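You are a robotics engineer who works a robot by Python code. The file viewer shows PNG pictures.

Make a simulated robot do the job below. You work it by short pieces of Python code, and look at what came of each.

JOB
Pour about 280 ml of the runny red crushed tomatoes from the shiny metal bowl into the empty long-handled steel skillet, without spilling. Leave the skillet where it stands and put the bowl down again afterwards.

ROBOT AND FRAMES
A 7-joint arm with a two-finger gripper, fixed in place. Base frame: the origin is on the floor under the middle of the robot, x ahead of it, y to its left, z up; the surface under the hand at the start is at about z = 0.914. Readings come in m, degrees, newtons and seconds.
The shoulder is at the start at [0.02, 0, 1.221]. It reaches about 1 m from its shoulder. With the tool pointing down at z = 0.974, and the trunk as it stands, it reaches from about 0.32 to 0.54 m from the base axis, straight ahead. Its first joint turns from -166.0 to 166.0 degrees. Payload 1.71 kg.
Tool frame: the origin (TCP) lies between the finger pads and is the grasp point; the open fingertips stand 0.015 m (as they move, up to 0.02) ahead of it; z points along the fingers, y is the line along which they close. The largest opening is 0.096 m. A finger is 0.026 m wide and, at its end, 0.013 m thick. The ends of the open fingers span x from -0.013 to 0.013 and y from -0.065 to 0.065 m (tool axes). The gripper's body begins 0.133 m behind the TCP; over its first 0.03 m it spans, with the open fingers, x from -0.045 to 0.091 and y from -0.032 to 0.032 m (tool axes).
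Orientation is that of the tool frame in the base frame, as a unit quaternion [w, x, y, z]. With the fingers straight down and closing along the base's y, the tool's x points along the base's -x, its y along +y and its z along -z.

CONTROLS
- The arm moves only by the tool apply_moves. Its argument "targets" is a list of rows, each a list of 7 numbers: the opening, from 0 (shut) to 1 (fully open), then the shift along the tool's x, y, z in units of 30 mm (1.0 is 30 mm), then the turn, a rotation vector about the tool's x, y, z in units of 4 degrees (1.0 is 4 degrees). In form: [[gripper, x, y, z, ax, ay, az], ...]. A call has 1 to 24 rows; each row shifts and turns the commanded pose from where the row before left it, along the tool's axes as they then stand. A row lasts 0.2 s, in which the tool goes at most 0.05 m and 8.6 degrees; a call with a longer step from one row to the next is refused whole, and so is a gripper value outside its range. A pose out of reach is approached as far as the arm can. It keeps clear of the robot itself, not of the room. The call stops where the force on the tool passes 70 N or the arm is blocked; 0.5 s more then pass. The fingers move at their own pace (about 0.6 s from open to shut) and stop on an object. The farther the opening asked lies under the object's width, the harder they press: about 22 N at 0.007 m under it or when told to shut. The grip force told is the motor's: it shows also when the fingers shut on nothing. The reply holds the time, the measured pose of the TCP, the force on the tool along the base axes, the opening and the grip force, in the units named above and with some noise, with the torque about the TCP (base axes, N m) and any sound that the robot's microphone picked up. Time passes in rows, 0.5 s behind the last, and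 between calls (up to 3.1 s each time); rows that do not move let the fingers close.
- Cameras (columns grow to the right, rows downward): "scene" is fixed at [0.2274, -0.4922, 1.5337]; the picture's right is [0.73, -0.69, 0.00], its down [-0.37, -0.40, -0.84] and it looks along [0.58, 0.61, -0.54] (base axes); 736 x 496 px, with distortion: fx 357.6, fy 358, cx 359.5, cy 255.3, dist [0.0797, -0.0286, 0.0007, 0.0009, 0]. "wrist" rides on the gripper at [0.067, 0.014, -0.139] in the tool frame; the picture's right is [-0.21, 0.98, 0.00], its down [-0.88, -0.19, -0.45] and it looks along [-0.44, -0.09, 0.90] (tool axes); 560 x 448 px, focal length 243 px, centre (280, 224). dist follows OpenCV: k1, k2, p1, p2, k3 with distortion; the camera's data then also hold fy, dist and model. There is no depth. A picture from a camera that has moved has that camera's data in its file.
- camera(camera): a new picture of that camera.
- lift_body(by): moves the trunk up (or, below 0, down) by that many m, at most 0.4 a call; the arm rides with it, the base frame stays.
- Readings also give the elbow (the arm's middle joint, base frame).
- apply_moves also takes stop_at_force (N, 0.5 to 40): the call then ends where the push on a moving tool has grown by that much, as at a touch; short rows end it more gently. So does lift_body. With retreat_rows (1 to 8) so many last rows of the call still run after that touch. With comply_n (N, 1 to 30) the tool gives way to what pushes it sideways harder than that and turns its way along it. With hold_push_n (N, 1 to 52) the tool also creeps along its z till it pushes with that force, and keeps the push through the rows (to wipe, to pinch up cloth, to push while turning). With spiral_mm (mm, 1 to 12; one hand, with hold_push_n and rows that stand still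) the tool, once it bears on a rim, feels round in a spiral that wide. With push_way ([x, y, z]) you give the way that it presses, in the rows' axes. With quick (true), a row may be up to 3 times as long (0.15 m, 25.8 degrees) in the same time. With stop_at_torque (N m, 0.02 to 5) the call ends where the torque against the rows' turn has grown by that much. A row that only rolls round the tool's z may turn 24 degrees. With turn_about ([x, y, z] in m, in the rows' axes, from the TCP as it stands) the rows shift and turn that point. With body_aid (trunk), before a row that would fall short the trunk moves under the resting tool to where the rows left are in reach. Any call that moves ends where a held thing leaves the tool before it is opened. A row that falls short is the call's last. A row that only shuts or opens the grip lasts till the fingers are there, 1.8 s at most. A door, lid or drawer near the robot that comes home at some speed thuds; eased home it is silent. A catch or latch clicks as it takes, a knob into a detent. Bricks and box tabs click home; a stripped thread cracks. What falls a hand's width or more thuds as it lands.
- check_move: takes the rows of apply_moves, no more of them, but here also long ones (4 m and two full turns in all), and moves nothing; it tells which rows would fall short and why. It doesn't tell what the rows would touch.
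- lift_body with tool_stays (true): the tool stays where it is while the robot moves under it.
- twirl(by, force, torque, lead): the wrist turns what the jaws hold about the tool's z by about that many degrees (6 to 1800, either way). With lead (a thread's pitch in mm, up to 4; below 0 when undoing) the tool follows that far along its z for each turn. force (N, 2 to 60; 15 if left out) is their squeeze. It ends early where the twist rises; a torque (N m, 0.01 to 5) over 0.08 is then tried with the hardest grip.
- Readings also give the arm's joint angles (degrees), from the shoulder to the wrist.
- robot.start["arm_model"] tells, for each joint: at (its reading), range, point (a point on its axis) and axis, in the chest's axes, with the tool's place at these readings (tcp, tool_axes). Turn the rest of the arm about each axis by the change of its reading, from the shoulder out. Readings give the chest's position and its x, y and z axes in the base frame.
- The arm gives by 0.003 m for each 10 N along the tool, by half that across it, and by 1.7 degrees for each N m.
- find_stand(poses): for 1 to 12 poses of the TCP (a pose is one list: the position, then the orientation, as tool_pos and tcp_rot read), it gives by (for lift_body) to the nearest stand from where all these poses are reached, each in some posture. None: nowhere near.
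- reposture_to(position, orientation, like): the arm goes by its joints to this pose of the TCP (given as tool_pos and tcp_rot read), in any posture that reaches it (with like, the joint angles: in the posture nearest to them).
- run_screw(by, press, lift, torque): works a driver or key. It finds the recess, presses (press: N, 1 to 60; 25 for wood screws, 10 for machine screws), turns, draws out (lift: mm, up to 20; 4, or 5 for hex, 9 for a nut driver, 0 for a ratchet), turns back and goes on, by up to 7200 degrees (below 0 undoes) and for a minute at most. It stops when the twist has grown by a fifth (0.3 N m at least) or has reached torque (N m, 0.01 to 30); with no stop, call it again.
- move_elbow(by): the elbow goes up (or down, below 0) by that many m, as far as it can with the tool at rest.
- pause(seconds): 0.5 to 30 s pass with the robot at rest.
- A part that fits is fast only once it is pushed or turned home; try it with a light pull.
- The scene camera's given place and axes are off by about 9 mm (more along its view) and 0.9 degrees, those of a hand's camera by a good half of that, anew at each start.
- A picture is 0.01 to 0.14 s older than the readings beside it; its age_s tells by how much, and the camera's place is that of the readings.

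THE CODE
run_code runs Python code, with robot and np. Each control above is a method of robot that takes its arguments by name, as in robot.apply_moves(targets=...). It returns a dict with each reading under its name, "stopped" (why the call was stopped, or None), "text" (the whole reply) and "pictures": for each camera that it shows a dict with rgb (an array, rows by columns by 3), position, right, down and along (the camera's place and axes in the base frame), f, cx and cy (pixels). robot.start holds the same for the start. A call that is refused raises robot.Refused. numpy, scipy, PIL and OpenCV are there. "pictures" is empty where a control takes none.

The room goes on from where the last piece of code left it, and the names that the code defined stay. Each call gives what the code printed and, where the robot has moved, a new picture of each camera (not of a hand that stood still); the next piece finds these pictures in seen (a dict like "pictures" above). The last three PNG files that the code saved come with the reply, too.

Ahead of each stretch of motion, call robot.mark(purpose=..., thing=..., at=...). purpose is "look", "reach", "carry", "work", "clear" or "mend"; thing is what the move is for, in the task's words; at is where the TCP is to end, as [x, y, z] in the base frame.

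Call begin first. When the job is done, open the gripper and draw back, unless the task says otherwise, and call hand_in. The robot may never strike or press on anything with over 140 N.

Request:
begin()

```text
The code runs in /workdir/runs/start0.
time: 0.0
tool_pos: [0.5192, -0.0254, 1.3452]
tcp_rot: [0.0, 0.0, 1.0, 0.001]
force: [0.9, -1.4, -0.6]
torque: [0.01, 0.0, 0.0]
width: 0.0961
grip_force: 0.1
joint angles: [4.0, 14.0, 1.0, 80.9, -0.2, 84.2, -2.9]
elbow: [0.156, -0.0118, 1.6041]
trunk travel left (down, up): [-0.3, 0.086]
chest position: [0.02, -0.0001, 1.2213]
chest axes: [[0.9999, -0.0002, -0.0166], [0.0002, 1.0, 0.0], [0.0166, 0.0, 0.9999]]
at 0 s; pictures: scene, wrist
```

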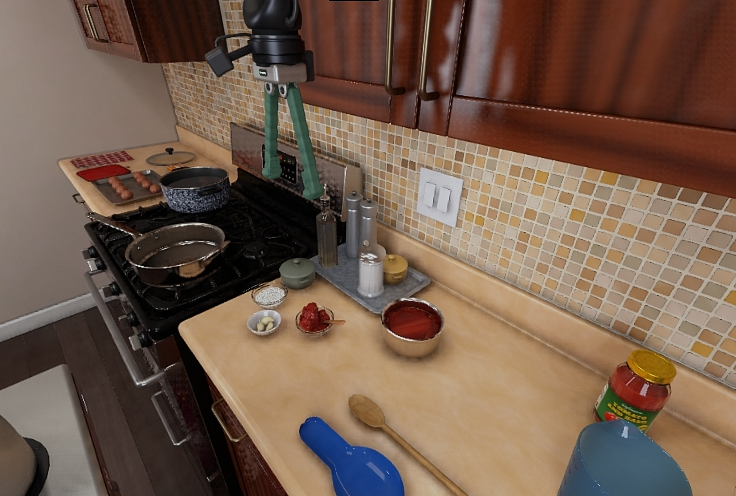

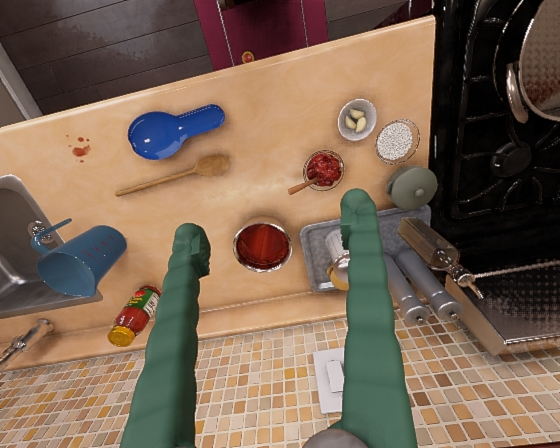

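```python
import numpy as np, cv2
from PIL import Image
st=robot.start
print({k:v for k,v in st.items() if k not in('pictures',)})
for n,p in st['pictures'].items():
    print(n,{k:v for k,v in p.items() if k!='rgb'})
S0=st['pictures']['scene'];W0=st['pictures']['wrist']
def crop(p,x0,y0,x1,y1,s,name):
    im=Image.fromarray(p['rgb'][y0:y1,x0:x1]).resize(((x1-x0)*s,(y1-y0)*s),Image.BICUBIC); im.save(name)
crop(S0,360,270,470,380,8,'a.png')
crop(S0,70,150,270,320,5,'b.png')
crop(W0,210,195,320,295,8,'c.png')
```

```text
{'stopped': None, 'text': 'time: 0.0\ntool_pos: [0.5192, -0.0254, 1.3452]\ntcp_rot: [0.0, 0.0, 1.0, 0.001]\nforce: [0.9, -1.4, -0.6]\ntorque: [0.01, 0.0, 0.0]\nwidth: 0.0961\ngrip_force: 0.1\njoint angles: [4.0, 14.0, 1.0, 80.9, -0.2, 84.2, -2.9]\nelbow: [0.156, -0.0118, 1.6041]\ntrunk travel left (down, up): [-0.3, 0.086]\nchest position: [0.02, -0.0001, 1.2213]\nchest axes: [[0.9999, -0.0002, -0.0166], [0.0002, 1.0, 0.0], [0.0166, 0.0, 0.9999]]', 'time': 0.0, 'tool_pos': [0.5192, -0.0254, 1.3452], 'tcp_rot': [0.0, 0.0, 1.0, 0.001], 'force': [0.9, -1.4, -0.6], 'torque': [0.01, 0.0, 0.0], 'width': 0.0961, 'grip_force': 0.1, 'joint angles': [4.0, 14.0, 1.0, 80.9, -0.2, 84.2, -2.9], 'elbow': [0.156, -0.0118, 1.6041], 'trunk travel left (down, up)': [-0.3, 0.086], 'chest position': [0.02, -0.0001, 1.2213], 'chest axes': [[0.9999, -0.0002, -0.0166], [0.0002, 1.0, 0.0], [0.0166, 0.0, 0.9999]], 'arm_model': {'at': [3.95, 13.99, 1.04, 80.93, -0.22, 84.2, -2.88], 'range': [[-164.0, 164.0], [-84.0, 118.0], [-147.0, 147.0], [2.0, 147.0], [-164.0, 164.0], [-115.0, 115.0], [-172.0, 172.0]], 'point': [[0.0025, 0.0, -0.1689], [-0.0003, 0.0, 0.0004], [0.0269, -0.002, 0.1181], [0.1277, -0.0086, 0.3839], [0.238, -0.0144, 0.4149], [0.4666, -0.0261, 0.399], [0.4688, -0.0261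, 0.3291]], 'axis': [[0.0166, 0.0, -0.9999], [0.0689, 0.9976, 0.0012], [0.2249, -0.0167, 0.9742], [0.0512, 0.9987, 0.0053], [0.9963, -0.0507, -0.0692], [0.0509, 0.9987, 0.0015], [0.032, -0.0001, -0.9995]], 'slides': [False, False, False, False, False, False, False], 'tcp': [0.4748, -0.0261, 0.1422], 'tool_axes': [[-0.9995, 0.0006, -0.032], [0.0006, 1.0, -0.0001], [0.032, -0.0001, -0.9995]]}}
scene {'position': array([ 0.2274, -0.4922,  1.5337]), 'right': array([ 0.7269, -0.6867,  0.    ]), 'down': array([-0.3736, -0.3954, -0.8391]), 'along': array([ 0.5762,  0.6099, -0.544 ]), 'f': 357.6, 'cx': 359.5, 'cy': 255.3, 'fy': 358.0, 'dist': array([ 0.0797, -0.0286,  0.0007,  0.0009,  0.    ]), 'model': 'radial', 'age_s': 0.098}
wrist {'position': array([ 0.4531, -0.0119,  1.4841]), 'right': array([ 2.066e-01,  9.785e-01, -9.000e-04]), 'down': array([ 0.8767, -0.1846,  0.4443]), 'along': array([ 0.4345, -0.0926, -0.8959]), 'f': 243.1, 'cx': 280.0, 'cy': 224.0, 'age_s': 0.033}
at 0 s; pictures: a.png, b.png, c.png
```

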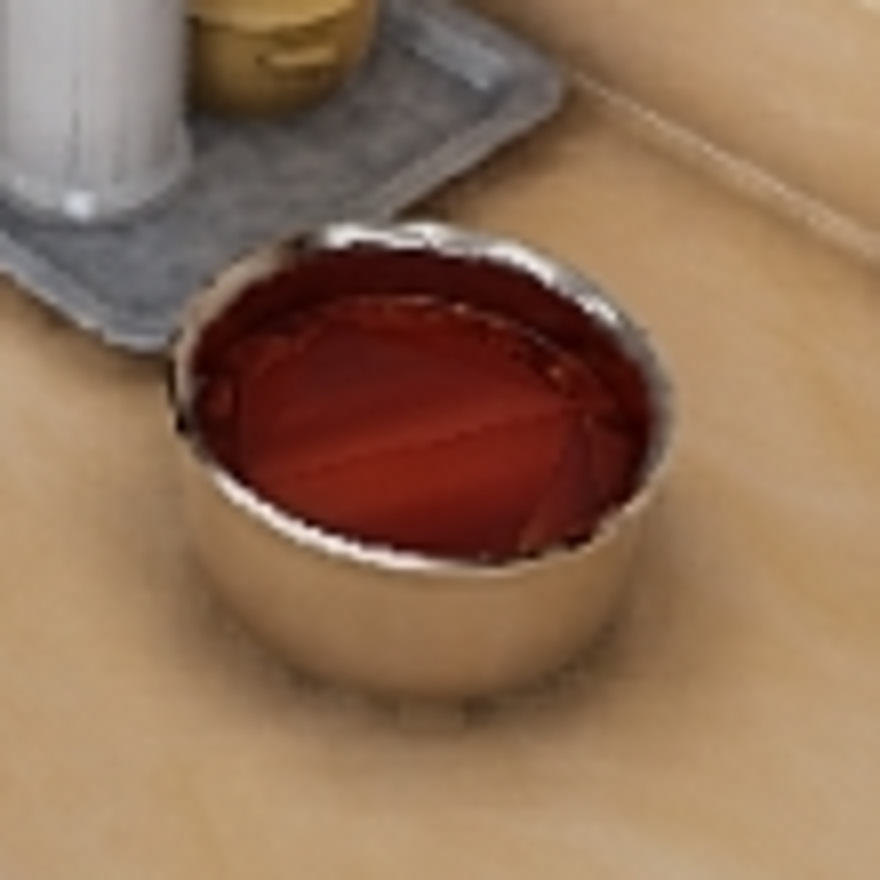

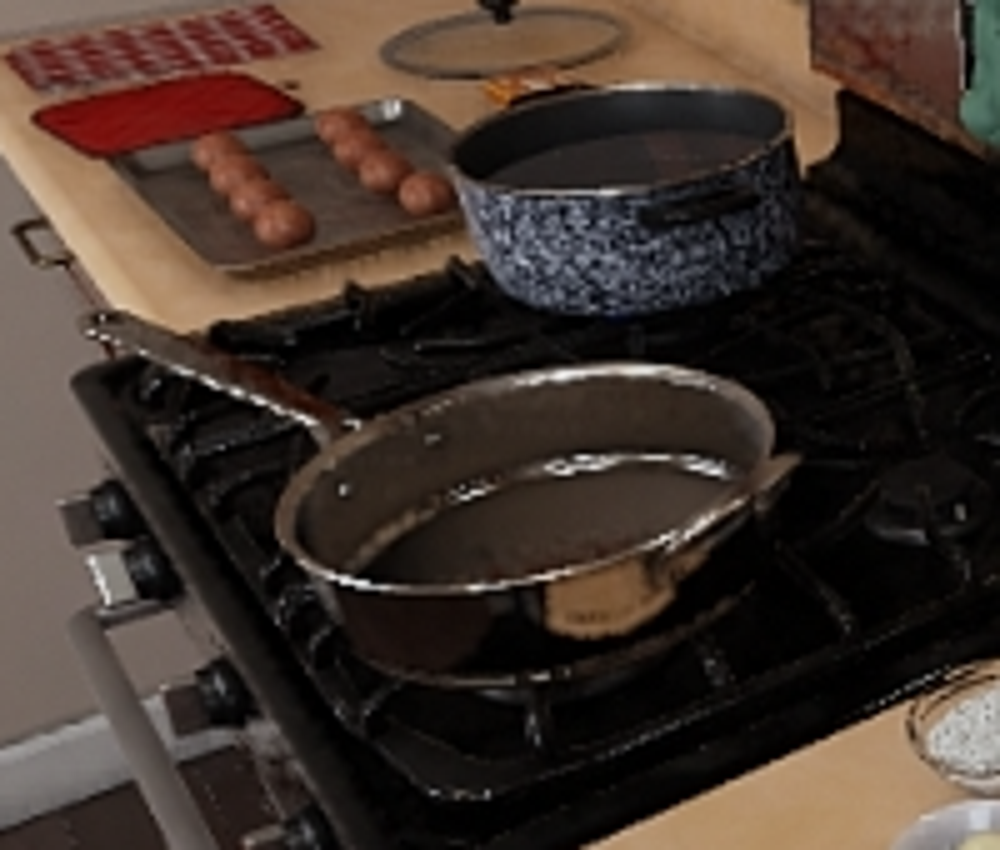

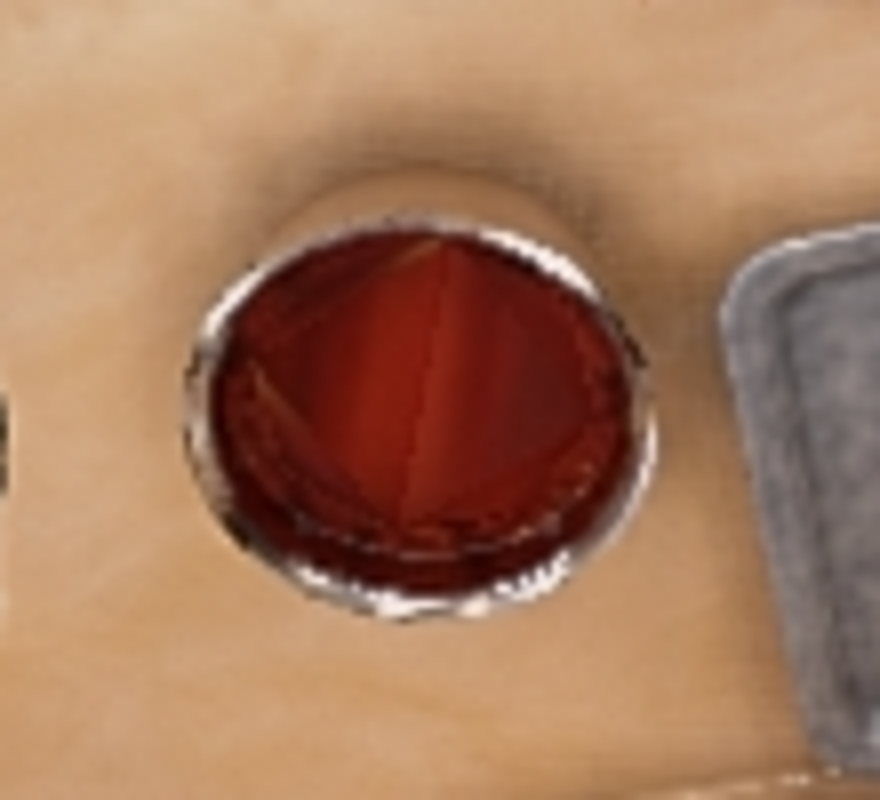

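```python
from scipy.optimize import least_squares
from scipy.spatial.transform import Rotation as Rot
def ray(p,u,v):
    K=np.array([[p['f'],0,p['cx']],[0,p.get('fy',p['f']),p['cy']],[0,0,1]])
    d=p.get('dist',np.zeros(5))
    x,y=cv2.undistortPoints(np.array([[[u,v]]],float),K,np.array(d,float))[0,0]
    r=p['along']+x*p['right']+y*p['down']; return r/np.linalg.norm(r)
def onz(p,u,v,z):
    r=ray(p,u,v); return p['position']+r*(z-p['position'][2])/r[2]
def proj(p,P):
    P=np.atleast_2d(P)-p['position']
    c=np.stack([P@p['right'],P@p['down'],P@p['along']],1)
    K=np.array([[p['f'],0,p['cx']],[0,p.get('fy',p['f']),p['cy']],[0,0,1]])
    return cv2.projectPoints(c,np.zeros(3),np.zeros(3),K,np.array(p.get('dist',np.zeros(5)),float))[0][:,0]
def tri(obs):
    A=np.zeros((3,3));b=np.zeros(3)
    for p,u,v in obs:
        r=ray(p,u,v);M=np.eye(3)-np.outer(r,r);A+=M;b+=M@p['position']
    X=np.linalg.solve(A,b)
    return X,[np.round(proj(p,X)[0]-[u,v],1) for p,u,v in obs]
def cp(pts,x0,y0,s): return [((x+.5)/s+x0-.5,(y+.5)/s+y0-.5) for x,y in pts]
bs=cp([(170,385),(200,300),(290,238),(400,221),(520,243),(620,305),(677,400),(655,490),(580,555),(470,575),(350,558),(240,505),(185,440)],360,270,8)
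bw=cp([(184,420),(205,320),(290,242),(400,213),(520,228),(610,298),(655,400),(648,490),(570,582),(420,620),(300,590),(215,520)],210,195,8)
def fitc(P):
    P=np.array(P)[:,:2];c=P.mean(0)
    r=least_squares(lambda q:np.linalg.norm(P-q[:2],axis=1)-q[2],[*c,.05]);return np.round(r.x,4),round(np.std(r.fun),4)
for z in [.96,.97,.98,.99,1.0]:
    print(z,fitc([onz(S0,u,v,z) for u,v in bs]),fitc([onz(W0,u,v,z) for u,v in bw]))
sk=cp([(277,520),(300,470),(400,405),(520,372),(630,363),(720,380),(773,430),(760,480),(680,540),(560,582),(430,595),(330,580),(290,555)],70,150,5)
for z in [.96,.98,1.0,1.02,1.04]:
    print(z,fitc([onz(S0,u,v,z) for u,v in sk]))
print('garlic',tri([(S0,265,323),(W0,357,120)]))
print('salt knob',tri([(S0,297,261),(W0,419,190)]))
print('spoon head',tri([(S0,366,410),(W0,213,165)]))
print('jar lid',tri([(S0,652,364),(W0,120,337)]))
print('counter corner',tri([(S0,180,325),(W0,434,16)]))
print('mill top',tri([(S0,354,193),(W0,454,316)]),tri([(S0,368,202),(W0,420,320)]))
print('oil top',tri([(S0,326,185),(W0,482,297)]))
crop(W0,420,0,560,200,6,'a.png')
crop(W0,280,150,500,350,4,'b.png')
crop(S0,230,160,450,350,4,'c.png')
```

```text
0.96 (array([ 0.7417, -0.1257,  0.073 ]), np.float64(0.0007)) (array([ 0.7643, -0.1242,  0.0757]), np.float64(0.0007))
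0.97 (array([ 0.7327, -0.1321,  0.0717]), np.float64(0.0007)) (array([ 0.7584, -0.1221,  0.0743]), np.float64(0.0007))
0.98 (array([ 0.7237, -0.1385,  0.0705]), np.float64(0.0006)) (array([ 0.7525, -0.1199,  0.0728]), np.float64(0.0007))
0.99 (array([ 0.7148, -0.1449,  0.0692]), np.float64(0.0006)) (array([ 0.7465, -0.1178,  0.0714]), np.float64(0.0007))
1.0 (array([ 0.7058, -0.1513,  0.0679]), np.float64(0.0006)) (array([ 0.7406, -0.1156,  0.0699]), np.float64(0.0007))
0.96 (array([0.4771, 0.5847, 0.137 ]), np.float64(0.0023))
0.98 (array([0.4684, 0.5471, 0.1322]), np.float64(0.0022))
1.0 (array([0.4597, 0.5096, 0.1274]), np.float64(0.0022))
1.02 (array([0.451 , 0.472 , 0.1227]), np.float64(0.0021))
1.04 (array([0.4423, 0.4345, 0.1179]), np.float64(0.002))
garlic (array([0.51519266, 0.14840986, 0.903988  ]), [array([ 2.1, -0.4]), array([ 0.8, -2.5])])
salt knob (array([0.69039723, 0.26131931, 0.9530895 ]), [array([ 0.3, -0.1]), array([ 0.2, -0.4])])
spoon head (array([ 0.53984874, -0.19252126,  0.89966666]), [array([ 4.5, -2.4]), array([ 0.4, -4.2])])
jar lid (array([ 0.88485241, -0.52074422,  1.04788067]), [array([ 4.6, -5. ]), array([ 1.3, -4.7])])
counter corner (array([0.36443988, 0.31146473, 0.88394638]), [array([0.9, 0.1]), array([ 0.7, -1.3])])
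mill top (array([0.93354   , 0.27453387, 1.09392373]), [array([ 1.3, -1.5]), array([-0.3, -2.9])]) (array([0.92616546, 0.20204473, 1.09315109]), [array([ 2. , -2.5]), array([-0.6, -4.6])])
oil top (array([0.83155342, 0.28204916, 1.14505321]), [array([ 1.3, -1.3]), array([-0.2, -3. ])])
at 0 s; pictures: a.png, b.png, c.png
```

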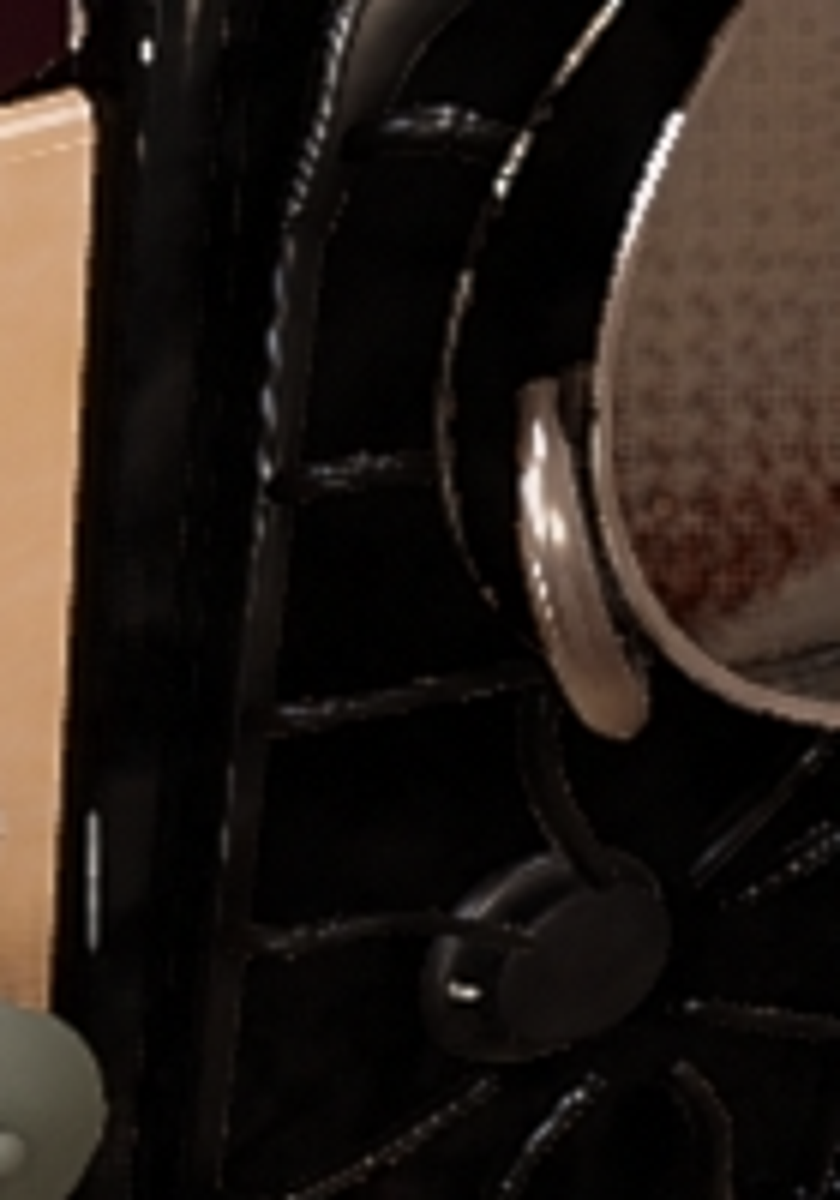

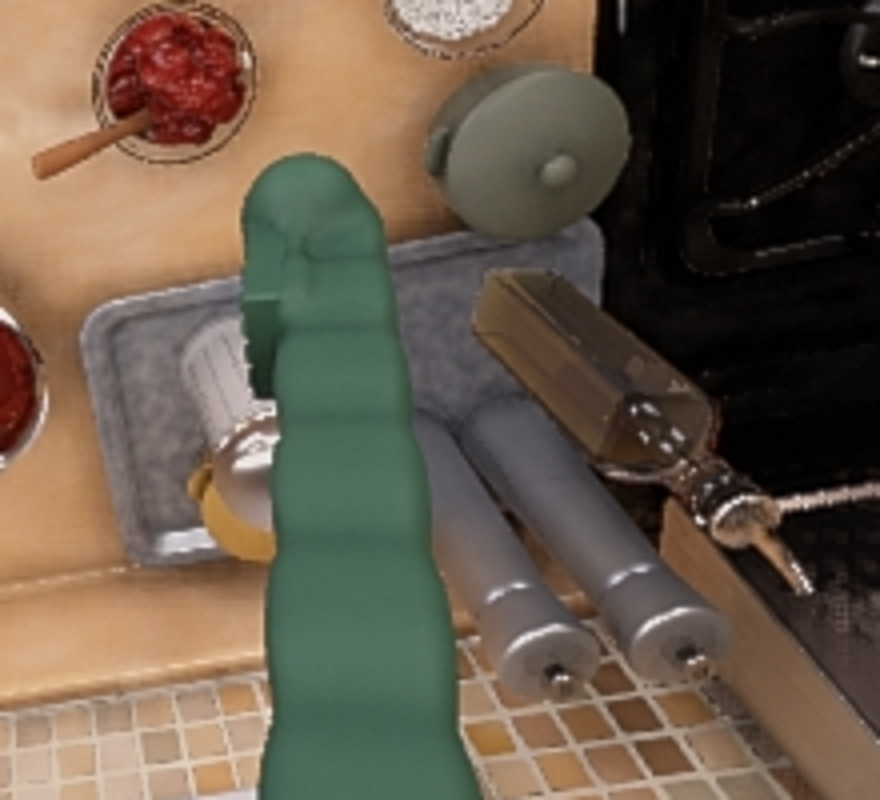

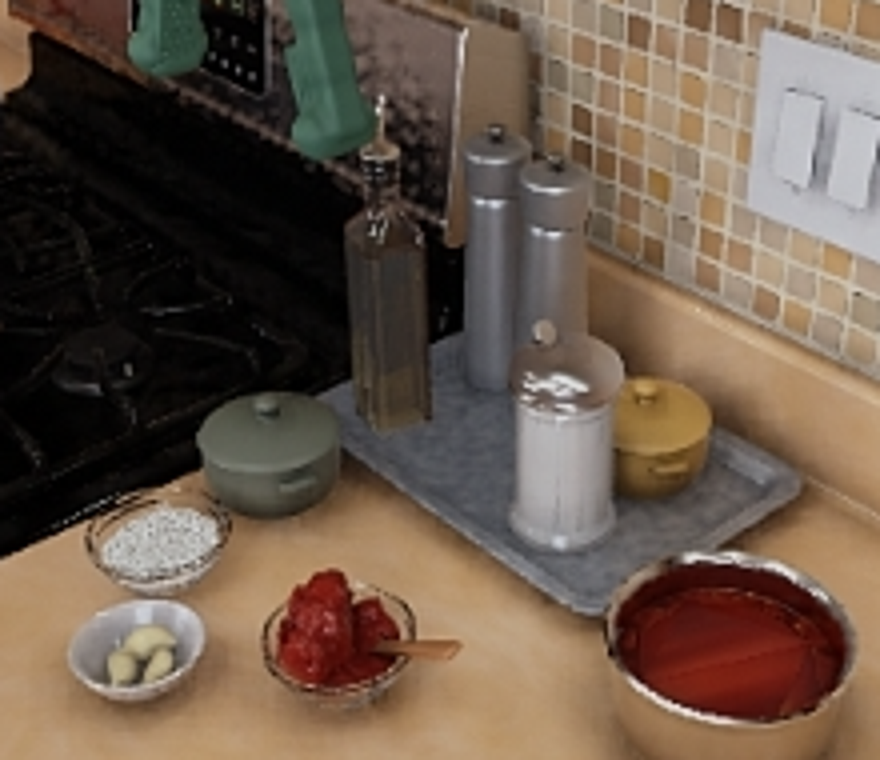

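```python
def onx(p,u,v,x):
    r=ray(p,u,v); return p['position']+r*(x-p['position'][0])/r[0]
print('fingers',proj(S0,[[.5192,-.0254+.056,1.330],[.5192,-.0254-.056,1.330],[.497,-.0254+.056,1.34],[.497,-.0254-.056,1.34]]))
for uv in [(455,293),(560,357),(700,442)]: print('back',onz(S0,*uv,.914))
for uv in [(100,331),(200,312),(300,295)]: print('backW',onz(W0,*uv,.914))
for uv in [(180,328),(230,410),(285,490)]: print('front',onz(S0,*uv,.914))
for uv in [(0,130),(200,77),(430,17)]: print('frontW',onz(W0,*uv,.914))
for x in [.62,.66,.7,.74]:
    print(x,[np.round(onx(S0,*uv,x),3) for uv in [(302,103),(420,130),(735,197),(147,62),(428,98),(395,92)]])
crop(S0,180,0,480,220,4,'a.png')
crop(S0,60,0,300,160,4,'b.png')
crop(W0,150,170,420,330,4,'c.png')
def quat(R):
    q=Rot.from_matrix(R).as_quat();return [q[3],q[0],q[1],q[2]]
def mat(q): return Rot.from_quat([q[1],q[2],q[3],q[0]]).as_matrix()
def grasp_R(az,lean):
    # az: direction from grip point to bowl centre (deg); tool y along it, tool z down and leaning inward
    a=np.radians(az);l=np.radians(lean)
    d=np.array([np.cos(a),np.sin(a),0]);z=d*np.sin(l)+np.array([0,0,-np.cos(l)]);y=d*np.cos(l)+np.array([0,0,np.sin(l)])
    return np.stack([np.cross(y,z),y,z],1)
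C=np.array([.745,-.122,.975])
for az in [0,20,40,50,60,70,80,90]:
    d=np.array([np.cos(np.radians(az)),np.sin(np.radians(az)),0])
    P=C-.068*d
    r=robot.find_stand(poses=[[*P,*quat(grasp_R(az,10))]])
    print(az,P.round(3),r['text'])
```

```text
fingers [[270.93631432 167.89097875]
 [312.07689028 187.09871956]
 [257.96043922 164.94629108]
 [299.00302934 184.53360445]]
back [ 0.94341193 -0.11305873  0.914     ]
back [ 0.92191051 -0.39152935  0.914     ]
back [ 0.90465724 -0.62458681  0.914     ]
backW [ 0.99690453 -0.74389557  0.914     ]
backW [ 0.98370556 -0.38543636  0.914     ]
backW [ 0.97955065 -0.0610167   0.914     ]
front [0.35276386 0.26565813 0.914     ]
front [ 0.33797888 -0.0189646   0.914     ]
front [ 0.33743215 -0.20608147  0.914     ]
frontW [ 0.37696182 -0.62560452  0.914     ]
frontW [ 0.37298129 -0.1602593   0.914     ]
frontW [0.37057405 0.28699683 0.914     ]
0.62 [array([0.62 , 0.07 , 1.412]), array([ 0.62 , -0.192,  1.413]), array([ 0.62 , -0.496,  1.414]), array([0.62 , 0.851, 1.416]), array([ 0.62 , -0.2  ,  1.452]), array([ 0.62 , -0.145,  1.453])]
0.66 [array([0.66 , 0.128, 1.399]), array([ 0.66 , -0.162,  1.401]), array([ 0.66 , -0.496,  1.402]), array([0.66 , 0.988, 1.404]), array([ 0.66 , -0.17 ,  1.444]), array([ 0.66 , -0.11 ,  1.445])]
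0.7 [array([0.7  , 0.185, 1.387]), array([ 0.7  , -0.131,  1.389]), array([ 0.7  , -0.497,  1.39 ]), array([0.7  , 1.125, 1.392]), array([ 0.7  , -0.14 ,  1.436]), array([ 0.7  , -0.074,  1.437])]
0.74 [array([0.74 , 0.242, 1.374]), array([ 0.74 , -0.101,  1.377]), array([ 0.74 , -0.497,  1.378]), array([0.74 , 1.262, 1.38 ]), array([ 0.74 , -0.11 ,  1.428]), array([ 0.74 , -0.039,  1.429])]
0 [ 0.677 -0.122  0.975] by: 0.0
20 [ 0.681 -0.145  0.975] by: 0.0
40 [ 0.693 -0.166  0.975] by: 0.0
50 [ 0.701 -0.174  0.975] by: 0.0
60 [ 0.711 -0.181  0.975] by: 0.0
70 [ 0.722 -0.186  0.975] by: None
80 [ 0.733 -0.189  0.975] by: None
90 [ 0.745 -0.19   0.975] by: None
at 0 s; pictures: scene, wrist, a.png, b.png, c.png
```

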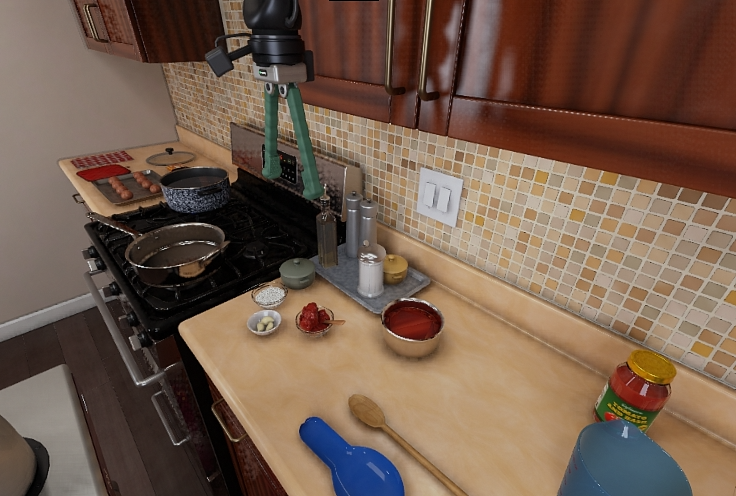

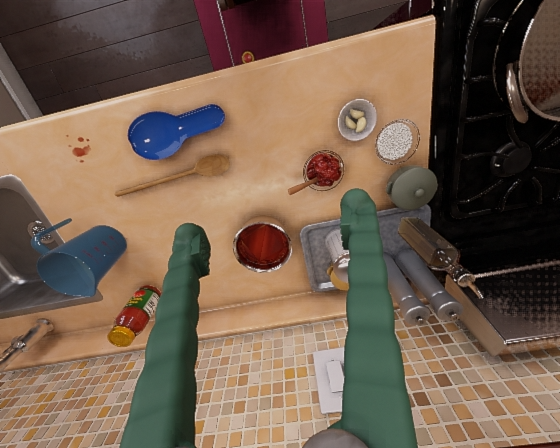

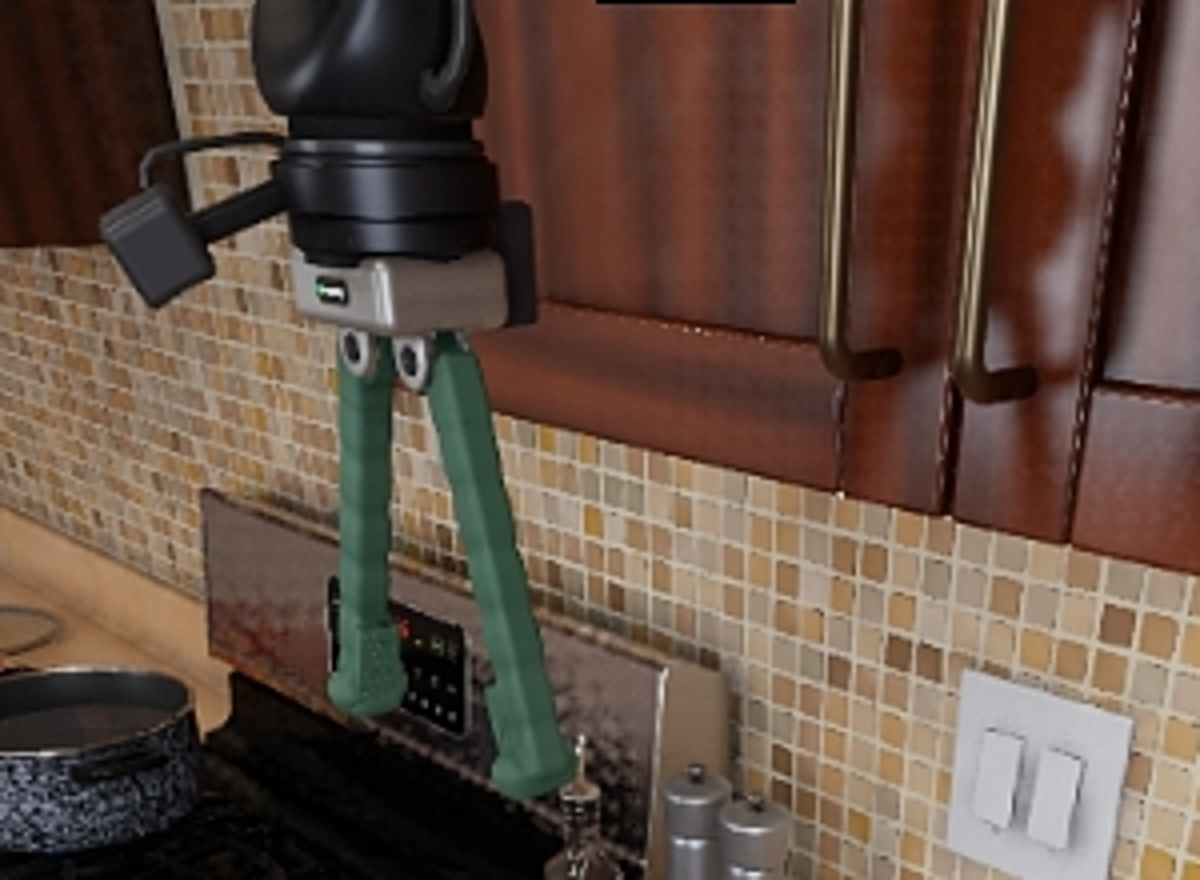

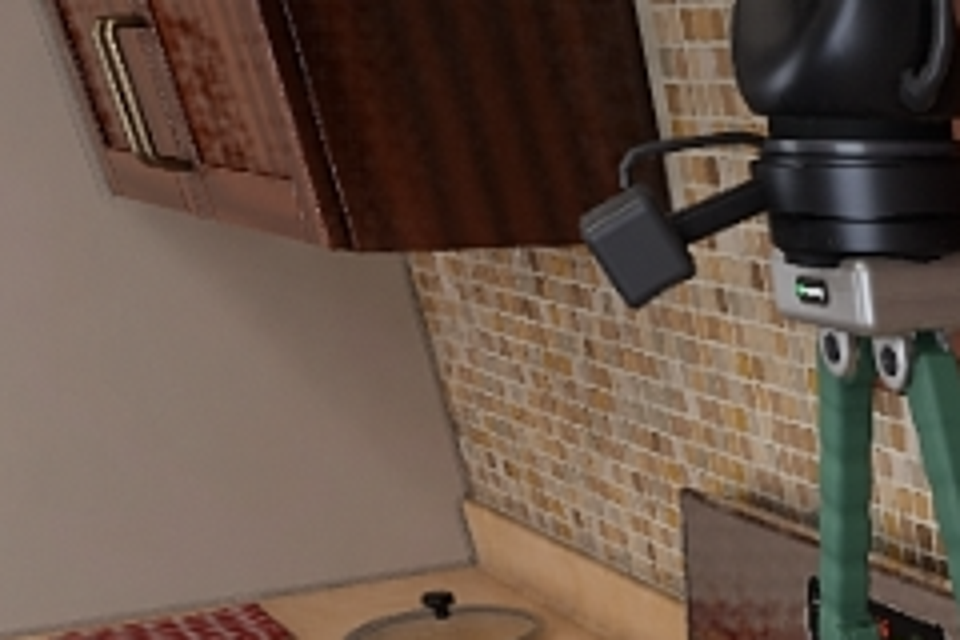

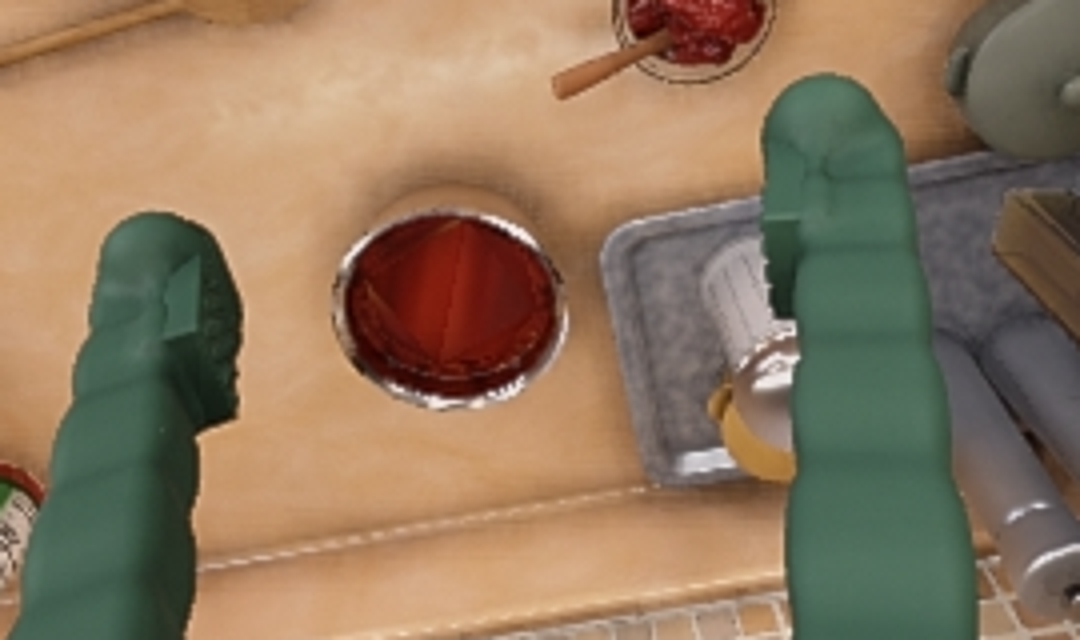

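```python
from scipy.spatial.transform import Slerp
def rows_from(p,R,poses):
    rows=[]
    for g,p2,R2 in poses:
        s=R.T@(np.array(p2)-p)/.03; w=np.degrees(Rot.from_matrix(R.T@R2).as_rotvec())/4
        rows.append([float(g),*map(float,s),*map(float,w)]);p=np.array(p2);R=R2
    return rows
def ease(n):
    t=np.arange(1,n+1)/n; return t*t*(3-2*t)
def minjerk(n):
    t=np.arange(1,n+1)/n; return t**3*(10-15*t+6*t*t)
def bez(pts,t):
    pts=[np.array(p,float) for p in pts]
    while len(pts)>1: pts=[a*(1-t)+b*t for a,b in zip(pts[:-1],pts[1:])]
    return pts[0]
def slerp(R0,R1,t): return R0@Rot.from_rotvec(Rot.from_matrix(R0.T@R1).as_rotvec()*t).as_matrix()
cmd={'p':np.array(st['tool_pos']),'R':mat(st['tcp_rot']),'g':1.0}
LOG=[]
def go(poses,**kw):
    rows=rows_from(cmd['p'],cmd['R'],poses)
    r=robot.apply_moves(targets=rows,**kw)
    cmd['g'],cmd['p'],cmd['R']=poses[-1][0],np.array(poses[-1][1]),poses[-1][2]
    LOG.append(r);print(r['text'])
    print('err mm',((np.array(r['tool_pos'])-cmd['p'])*1e3).round(1),'deg(tool)',np.degrees(Rot.from_matrix(cmd['R'].T@mat(r['tcp_rot'])).as_rotvec()).round(2))
    return r
def chk(poses): print(robot.check_move(targets=rows_from(cmd['p'],cmd['R'],poses))['text'])
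def wcam(p,R):
    R0=mat(st['tcp_rot']);c=dict(W0)
    c['position']=p+R@R0.T@(W0['position']-np.array(st['tool_pos']))
    for k in('right','down','along'): c[k]=R@R0.T@W0[k]
    return c
AZ=45
P1=np.array([.575,-.125,1.12]);R1=grasp_R(55,6)
Rg=grasp_R(AZ,8);dg=np.array([np.cos(np.radians(AZ)),np.sin(np.radians(AZ)),0])
Pg=C-.067*dg;P2=Pg-.06*Rg[:,2]
print(proj(wcam(P1,R1),[C,C+[.07,0,0],C-[.07,0,0],C+[0,.07,0],C-[0,.07,0],[.46,.51,1]]))
print(proj(wcam(P2,Rg),[C,C+[.07,0,0],C-[.07,0,0],C+[0,.07,0],C-[0,.07,0]]))
seg1=[(1,bez([cmd['p'],[.53,-.07,1.2],P1],t),slerp(cmd['R'],R1,t)) for t in ease(11)]
chk(seg1+[(.4,P2,Rg),(.4,Pg,Rg)])
def pour_pose(lip,az,th,lean=8,D=.134,h=0.0):
    a=np.radians(az);d=np.array([np.cos(a),np.sin(a),0]);t=np.radians(th)
    return np.array(lip)-d*D*np.cos(t)+np.array([0,0,D*np.sin(t)]),grasp_R(az,lean-th)
for az in [100,115,130,145]:
    ps=[(0,*pour_pose([.47,.51,1.09 if th==0 else 1.04],az,th)) for th in [0,20,35,50,65]]
    print(az);chk([(1,P1,R1),(.4,Pg,Rg),(0,[.52,.1,1.08],grasp_R(80,8))]+ps)
```

```text
[[  358.8918112    248.72011937]
 [  387.07106547   274.06359005]
 [  326.32413488   219.42984995]
 [  398.39910354   214.13174473]
 [  323.19331304   279.97391976]
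 [ 1572.78255975 -1922.65968998]]
[[355.95692703 172.79231448]
 [409.10643277 210.49512803]
 [289.71813595 125.80431797]
 [412.16153921  96.56181795]
 [309.50021027 235.80170904]]
every row is in reach
100
would fall short: row 8 (row 8: joint 6 at its end (1 is at the shoulder); short by 0.036 m and 16.0 degrees; no clear posture reaches the last pose from here; it does with the tool turned by [23.0, -8.0, 18.0] degrees about the base axes; with body_aid the robot looks for a place from which the rows are in reach)
115
would fall short: row 8 (row 8: the arm is stretched; short by 0.017 m and 7.0 degrees; no clear posture reaches the last pose from here; it does with the tool turned by [24.0, -1.0, 18.0] degrees about the base axes; with body_aid the robot looks for a place from which the rows are in reach)
130
every row is in reach
145
every row is in reach
at 0 s; pictures: scene, wrist
```

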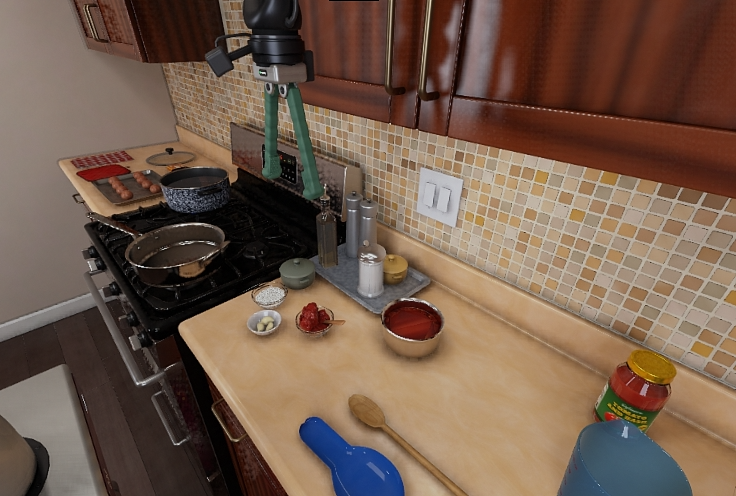

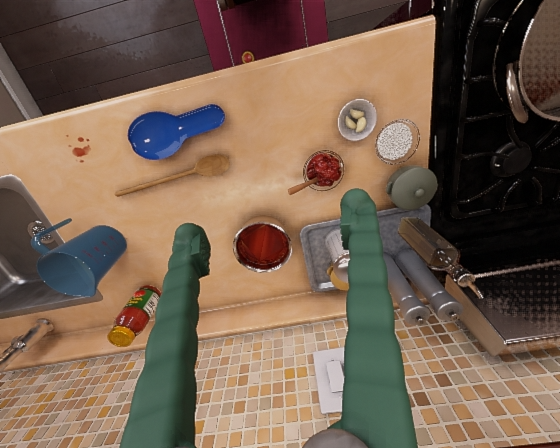

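```python
P1=np.array([.585,-.145,1.11]);R1=grasp_R(54,6)
robot.mark(purpose="reach",thing="shiny metal bowl",at=[float(x) for x in Pg])
ts=ease(12)
seg1=[(1-.65*min(1,t*1.2),bez([cmd['p'],[.53,-.08,1.19],P1],t),slerp(cmd['R'],R1,t)) for t in ts]
r=go(seg1)
print(r['pictures'].keys())
```

```text
time: 3.4
tool_pos: [0.5835, -0.1455, 1.11]
tcp_rot: [0.016, 0.308, 0.95, 0.049]
force: [0.3, 0.1, 0.0]
torque: [-0.02, 0.01, 0.0]
width: 0.0333
grip_force: 0.0
joint angles: [13.7, 33.0, -5.7, 91.9, 11.4, 53.0, 10.7]
elbow: [0.2643, -0.0636, 1.5373]
joints allow a turn about the tool's z of: [190.0, -230.0]
trunk travel left (down, up): [-0.3, 0.086]
chest position: [0.02, -0.0001, 1.2213]
chest axes: [[0.9999, -0.0001, -0.0166], [0.0001, 1.0, 0.0], [0.0166, 0.0, 0.9999]]
err mm [-1.5 -0.5  0. ] deg(tool) [ 0.09 -0.   -0.07]
dict_keys([])
at 3 s; pictures: scene, wrist
```

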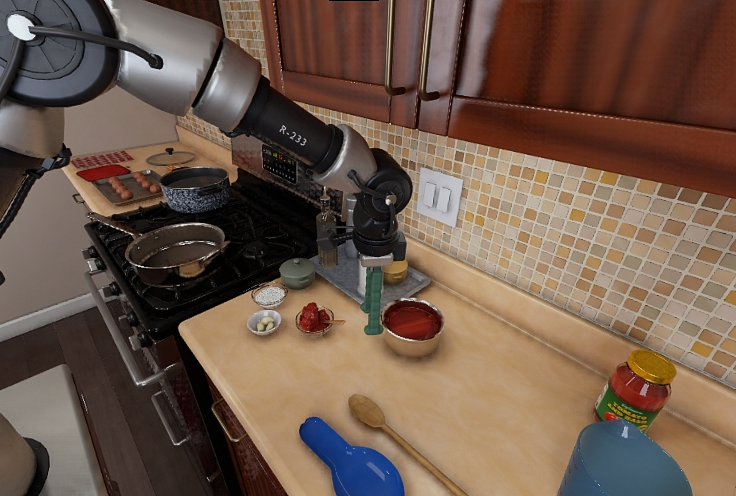

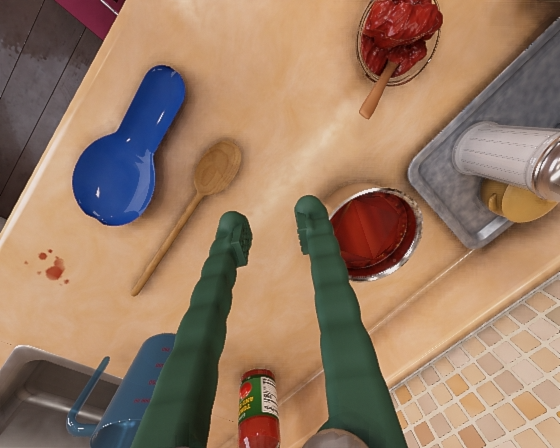

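```python
W1=seen['wrist'];S1=seen['scene'];r1=r
print({k:v for k,v in W1.items() if k!='rgb'})
crop(W1,310,165,440,295,8,'a.png')
def ortho(p,z,x0,x1,y0,y1,res=.001):
    xs=np.arange(x1,x0,-res);ys=np.arange(y1,y0,-res)
    Y,X=np.meshgrid(ys,xs);P=np.stack([X.ravel(),Y.ravel(),np.full(X.size,z)],1)
    uv=proj(p,P).reshape(*X.shape,2).astype(np.float32)
    return cv2.remap(p['rgb'],uv[...,0],uv[...,1],cv2.INTER_CUBIC)
o=[ortho(p,.914,.3,1.05,-.7,.35,.0015) for p in (S0,W0,W1)]
Image.fromarray(np.vstack([np.hstack(o[:2]),np.hstack([o[2],(o[1]//2+o[2]//2)])])).save('b.png')
crop(S1,320,140,460,370,5,'c.png')
```

```text
{'position': array([ 0.5277, -0.1046,  1.2517]), 'right': array([0.7387, 0.6665, 0.1008]), 'down': array([ 0.5738, -0.7003,  0.4246]), 'along': array([ 0.3536, -0.2558, -0.8997]), 'f': 243.1, 'cx': 280.0, 'cy': 224.0, 'age_s': 0.03}
at 3 s; pictures: a.png, b.png, c.png
```

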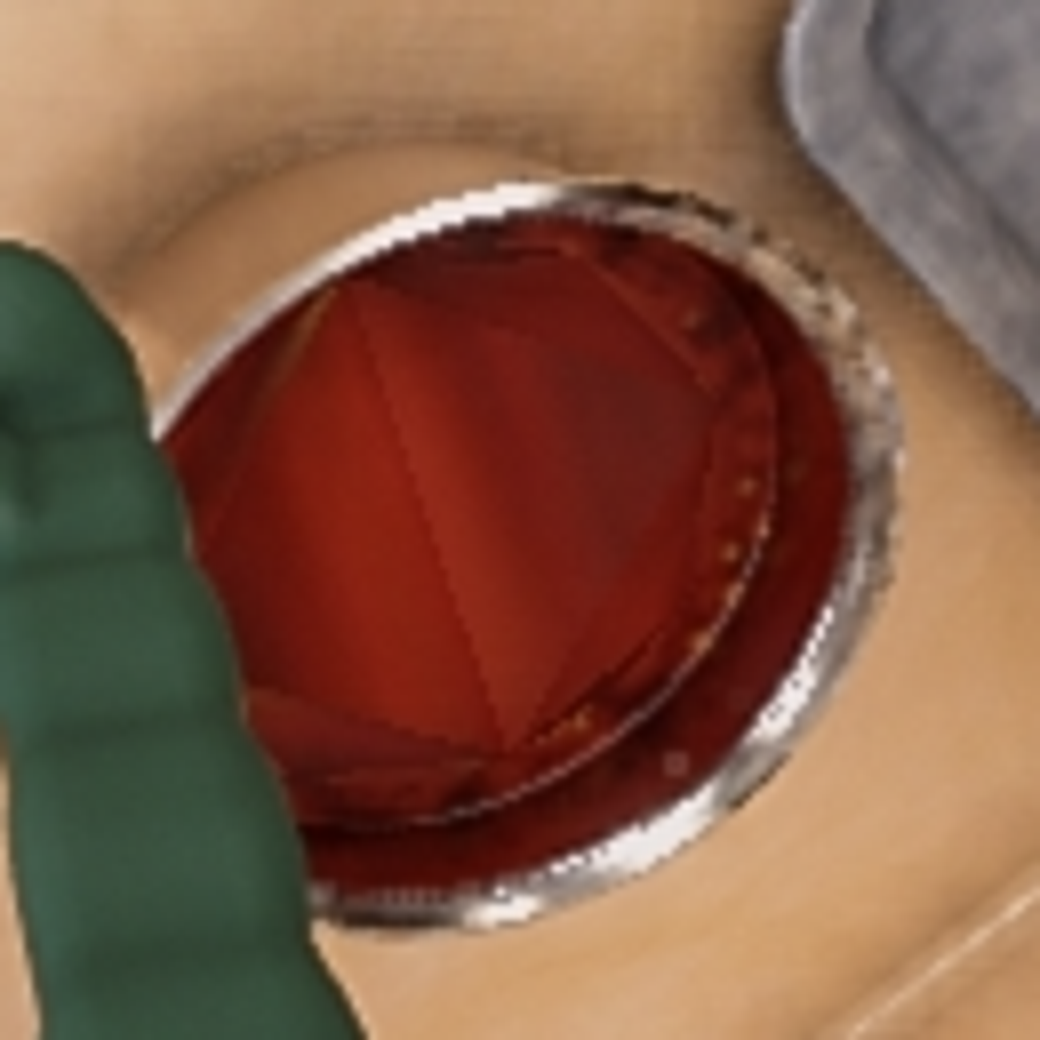

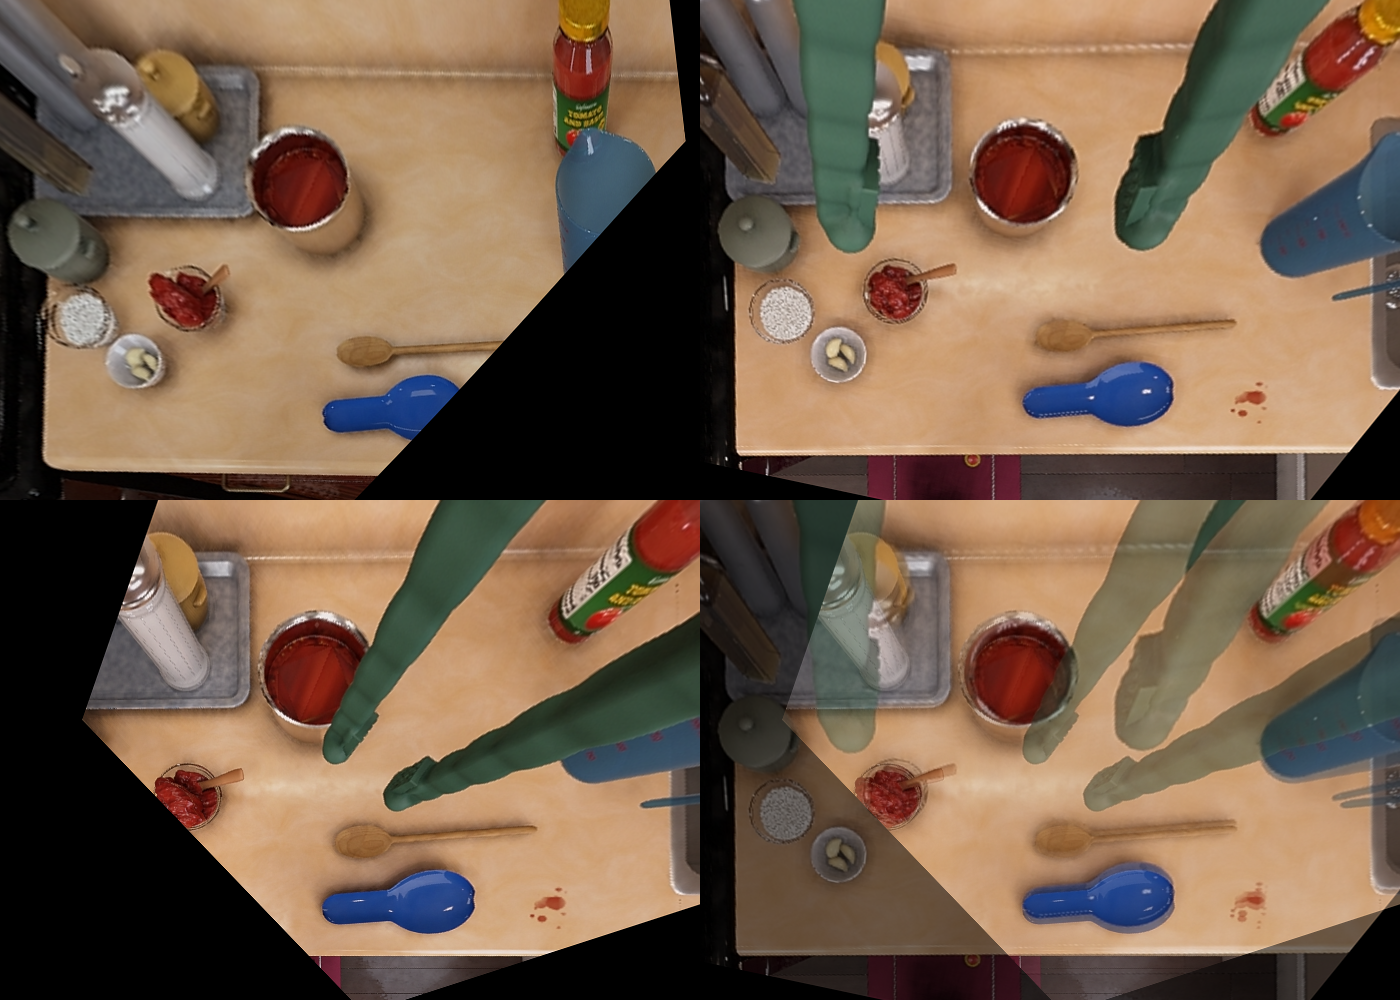

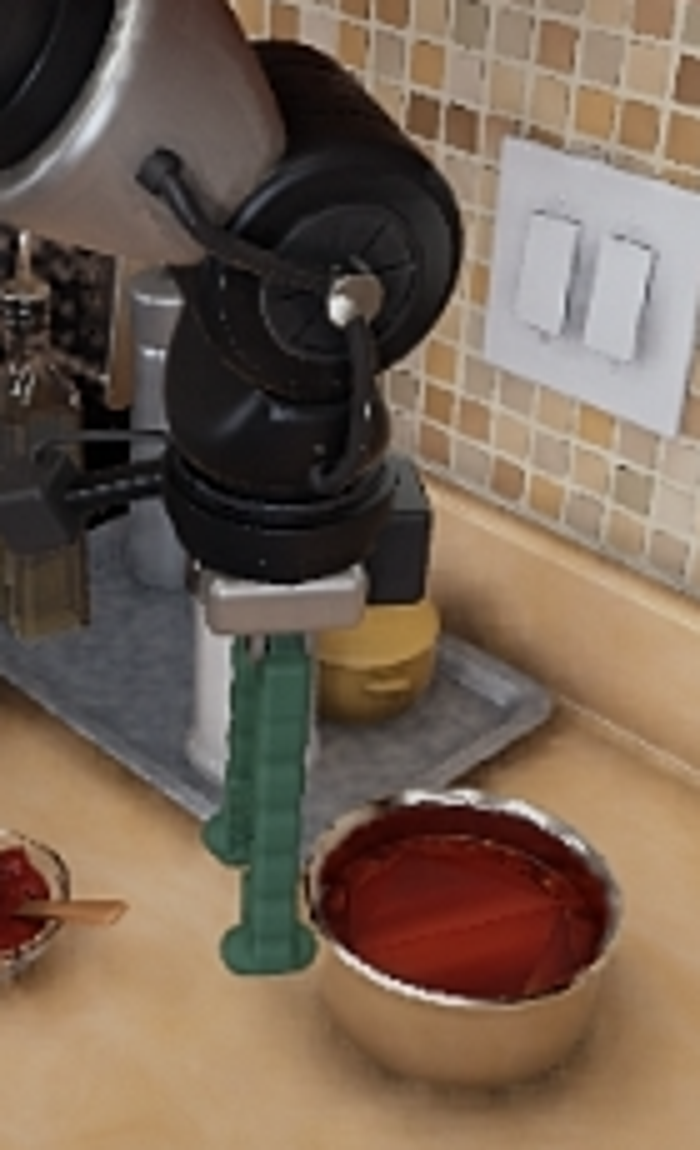

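```python
def patch(p,c,z,h,res=.001):
    g=np.arange(-h,h+res/2,res);X,Y=np.meshgrid(c[0]+g,c[1]+g,indexing='ij')
    uv=proj(p,np.stack([X.ravel(),Y.ravel(),np.full(X.size,z)],1)).reshape(*X.shape,2).astype(np.float32)
    return cv2.GaussianBlur(cv2.remap(p['rgb'],uv[...,0],uv[...,1],cv2.INTER_CUBIC),(0,0),1.5)
def match(pa,uv,z,pb,h=.02,s=.045):
    c=onz(pa,*uv,z);T=patch(pa,c,z,h);I=patch(pb,c,z,h+s)
    m=cv2.matchTemplate(I,T,cv2.TM_CCOEFF_NORMED);i,j=np.unravel_index(m.argmax(),m.shape)
    o=(m.shape[0]-1)/2
    return proj(pb,[c[0]+(i-o)*.001,c[1]+(j-o)*.001,z])[0],m.max(),(i-o,j-o)
feats={'stain':((81,151),.914,.03),'spoonend':((118,193),.92,.02),'spoonhead':((213,165),.922,.045),'restend':((218,115),.925,.03),
'trayc1':((303,229),.925,.02),'trayc2':((314,290),.925,.015),'pastespoon':((291,191),.97,.012),'garlic':((357,120),.925,.025),'salt':((398,141),.935,.03),'knob':((419,192),.975,.012)}
M={}
for k,(uv,z,h) in feats.items():
    M[k]={'W0':np.array(uv,float)}
    for n,p in(('S',S0),('W1',W1)):
        q,sc,o=match(W0,uv,z,p,h)
        print(k,n,q.round(1),round(sc,2),o); M[k][n]=q
def show(p,pts,name,s=2):
    im=cv2.resize(p['rgb'],None,fx=s,fy=s,interpolation=cv2.INTER_CUBIC)
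    for u,v in pts:
        if abs(u)<2000 and abs(v)<2000: cv2.circle(im,(int((u+.5)*s),int((v+.5)*s)),2,(0,255,255),-1)
    Image.fromarray(im).save(name)
show(W0,[m['W0'] for m in M.values()],'a.png');show(W1,[m['W1'] for m in M.values()],'b.png');show(S0,[m['S'] for m in M.values()],'c.png')
```

```text
stain S [495.7 669.5] 0.0 (np.float64(-45.0), np.float64(-45.0))
stain W1 [ 55.7 269.7] 1.0 (np.float64(-8.0), np.float64(1.0))
spoonend S [506.1 473.8] 0.58 (np.float64(45.0), np.float64(9.0))
spoonend W1 [134.3 290.9] 0.98 (np.float64(-8.0), np.float64(1.0))
spoonhead S [367.1 412.4] 0.91 (np.float64(-28.0), np.float64(-16.0))
spoonhead W1 [218.7 168.5] 0.97 (np.float64(-6.0), np.float64(0.0))
restend S [308.6 425.7] 0.95 (np.float64(-25.0), np.float64(-9.0))
restend W1 [170.5  81.4] 0.98 (np.float64(-6.0), np.float64(0.0))
trayc1 S [376.9 311.5] 0.56 (np.float64(-25.0), np.float64(-14.0))
trayc1 W1 [410.4 168.9] 0.85 (np.float64(-8.0), np.float64(0.0))
trayc2 S [429.7 279.6] 0.58 (np.float64(-29.0), np.float64(-21.0))
trayc2 W1 [471.  248.8] 0.65 (np.float64(-14.0), np.float64(-6.0))
pastespoon S [343.4 334.7] 0.72 (np.float64(-44.0), np.float64(-40.0))
pastespoon W1 [367.3 109.2] 0.97 (np.float64(-8.0), np.float64(3.0))
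garlic S [264.6 323.1] 0.81 (np.float64(-17.0), np.float64(-11.0))
garlic W1 [389.2 -41.3] 0.03 (np.float64(25.0), np.float64(-45.0))
salt S [268.6 293.8] 0.79 (np.float64(-16.0), np.float64(-13.0))
salt W1 [501.8 -50. ] 0.05 (np.float64(45.0), np.float64(-45.0))
knob S [295.7 260.4] 0.91 (np.float64(-15.0), np.float64(-12.0))
knob W1 [583.8 -87.7] 0.0 (np.float64(-45.0), np.float64(-45.0))
at 3 s; pictures: a.png, b.png, c.png
```

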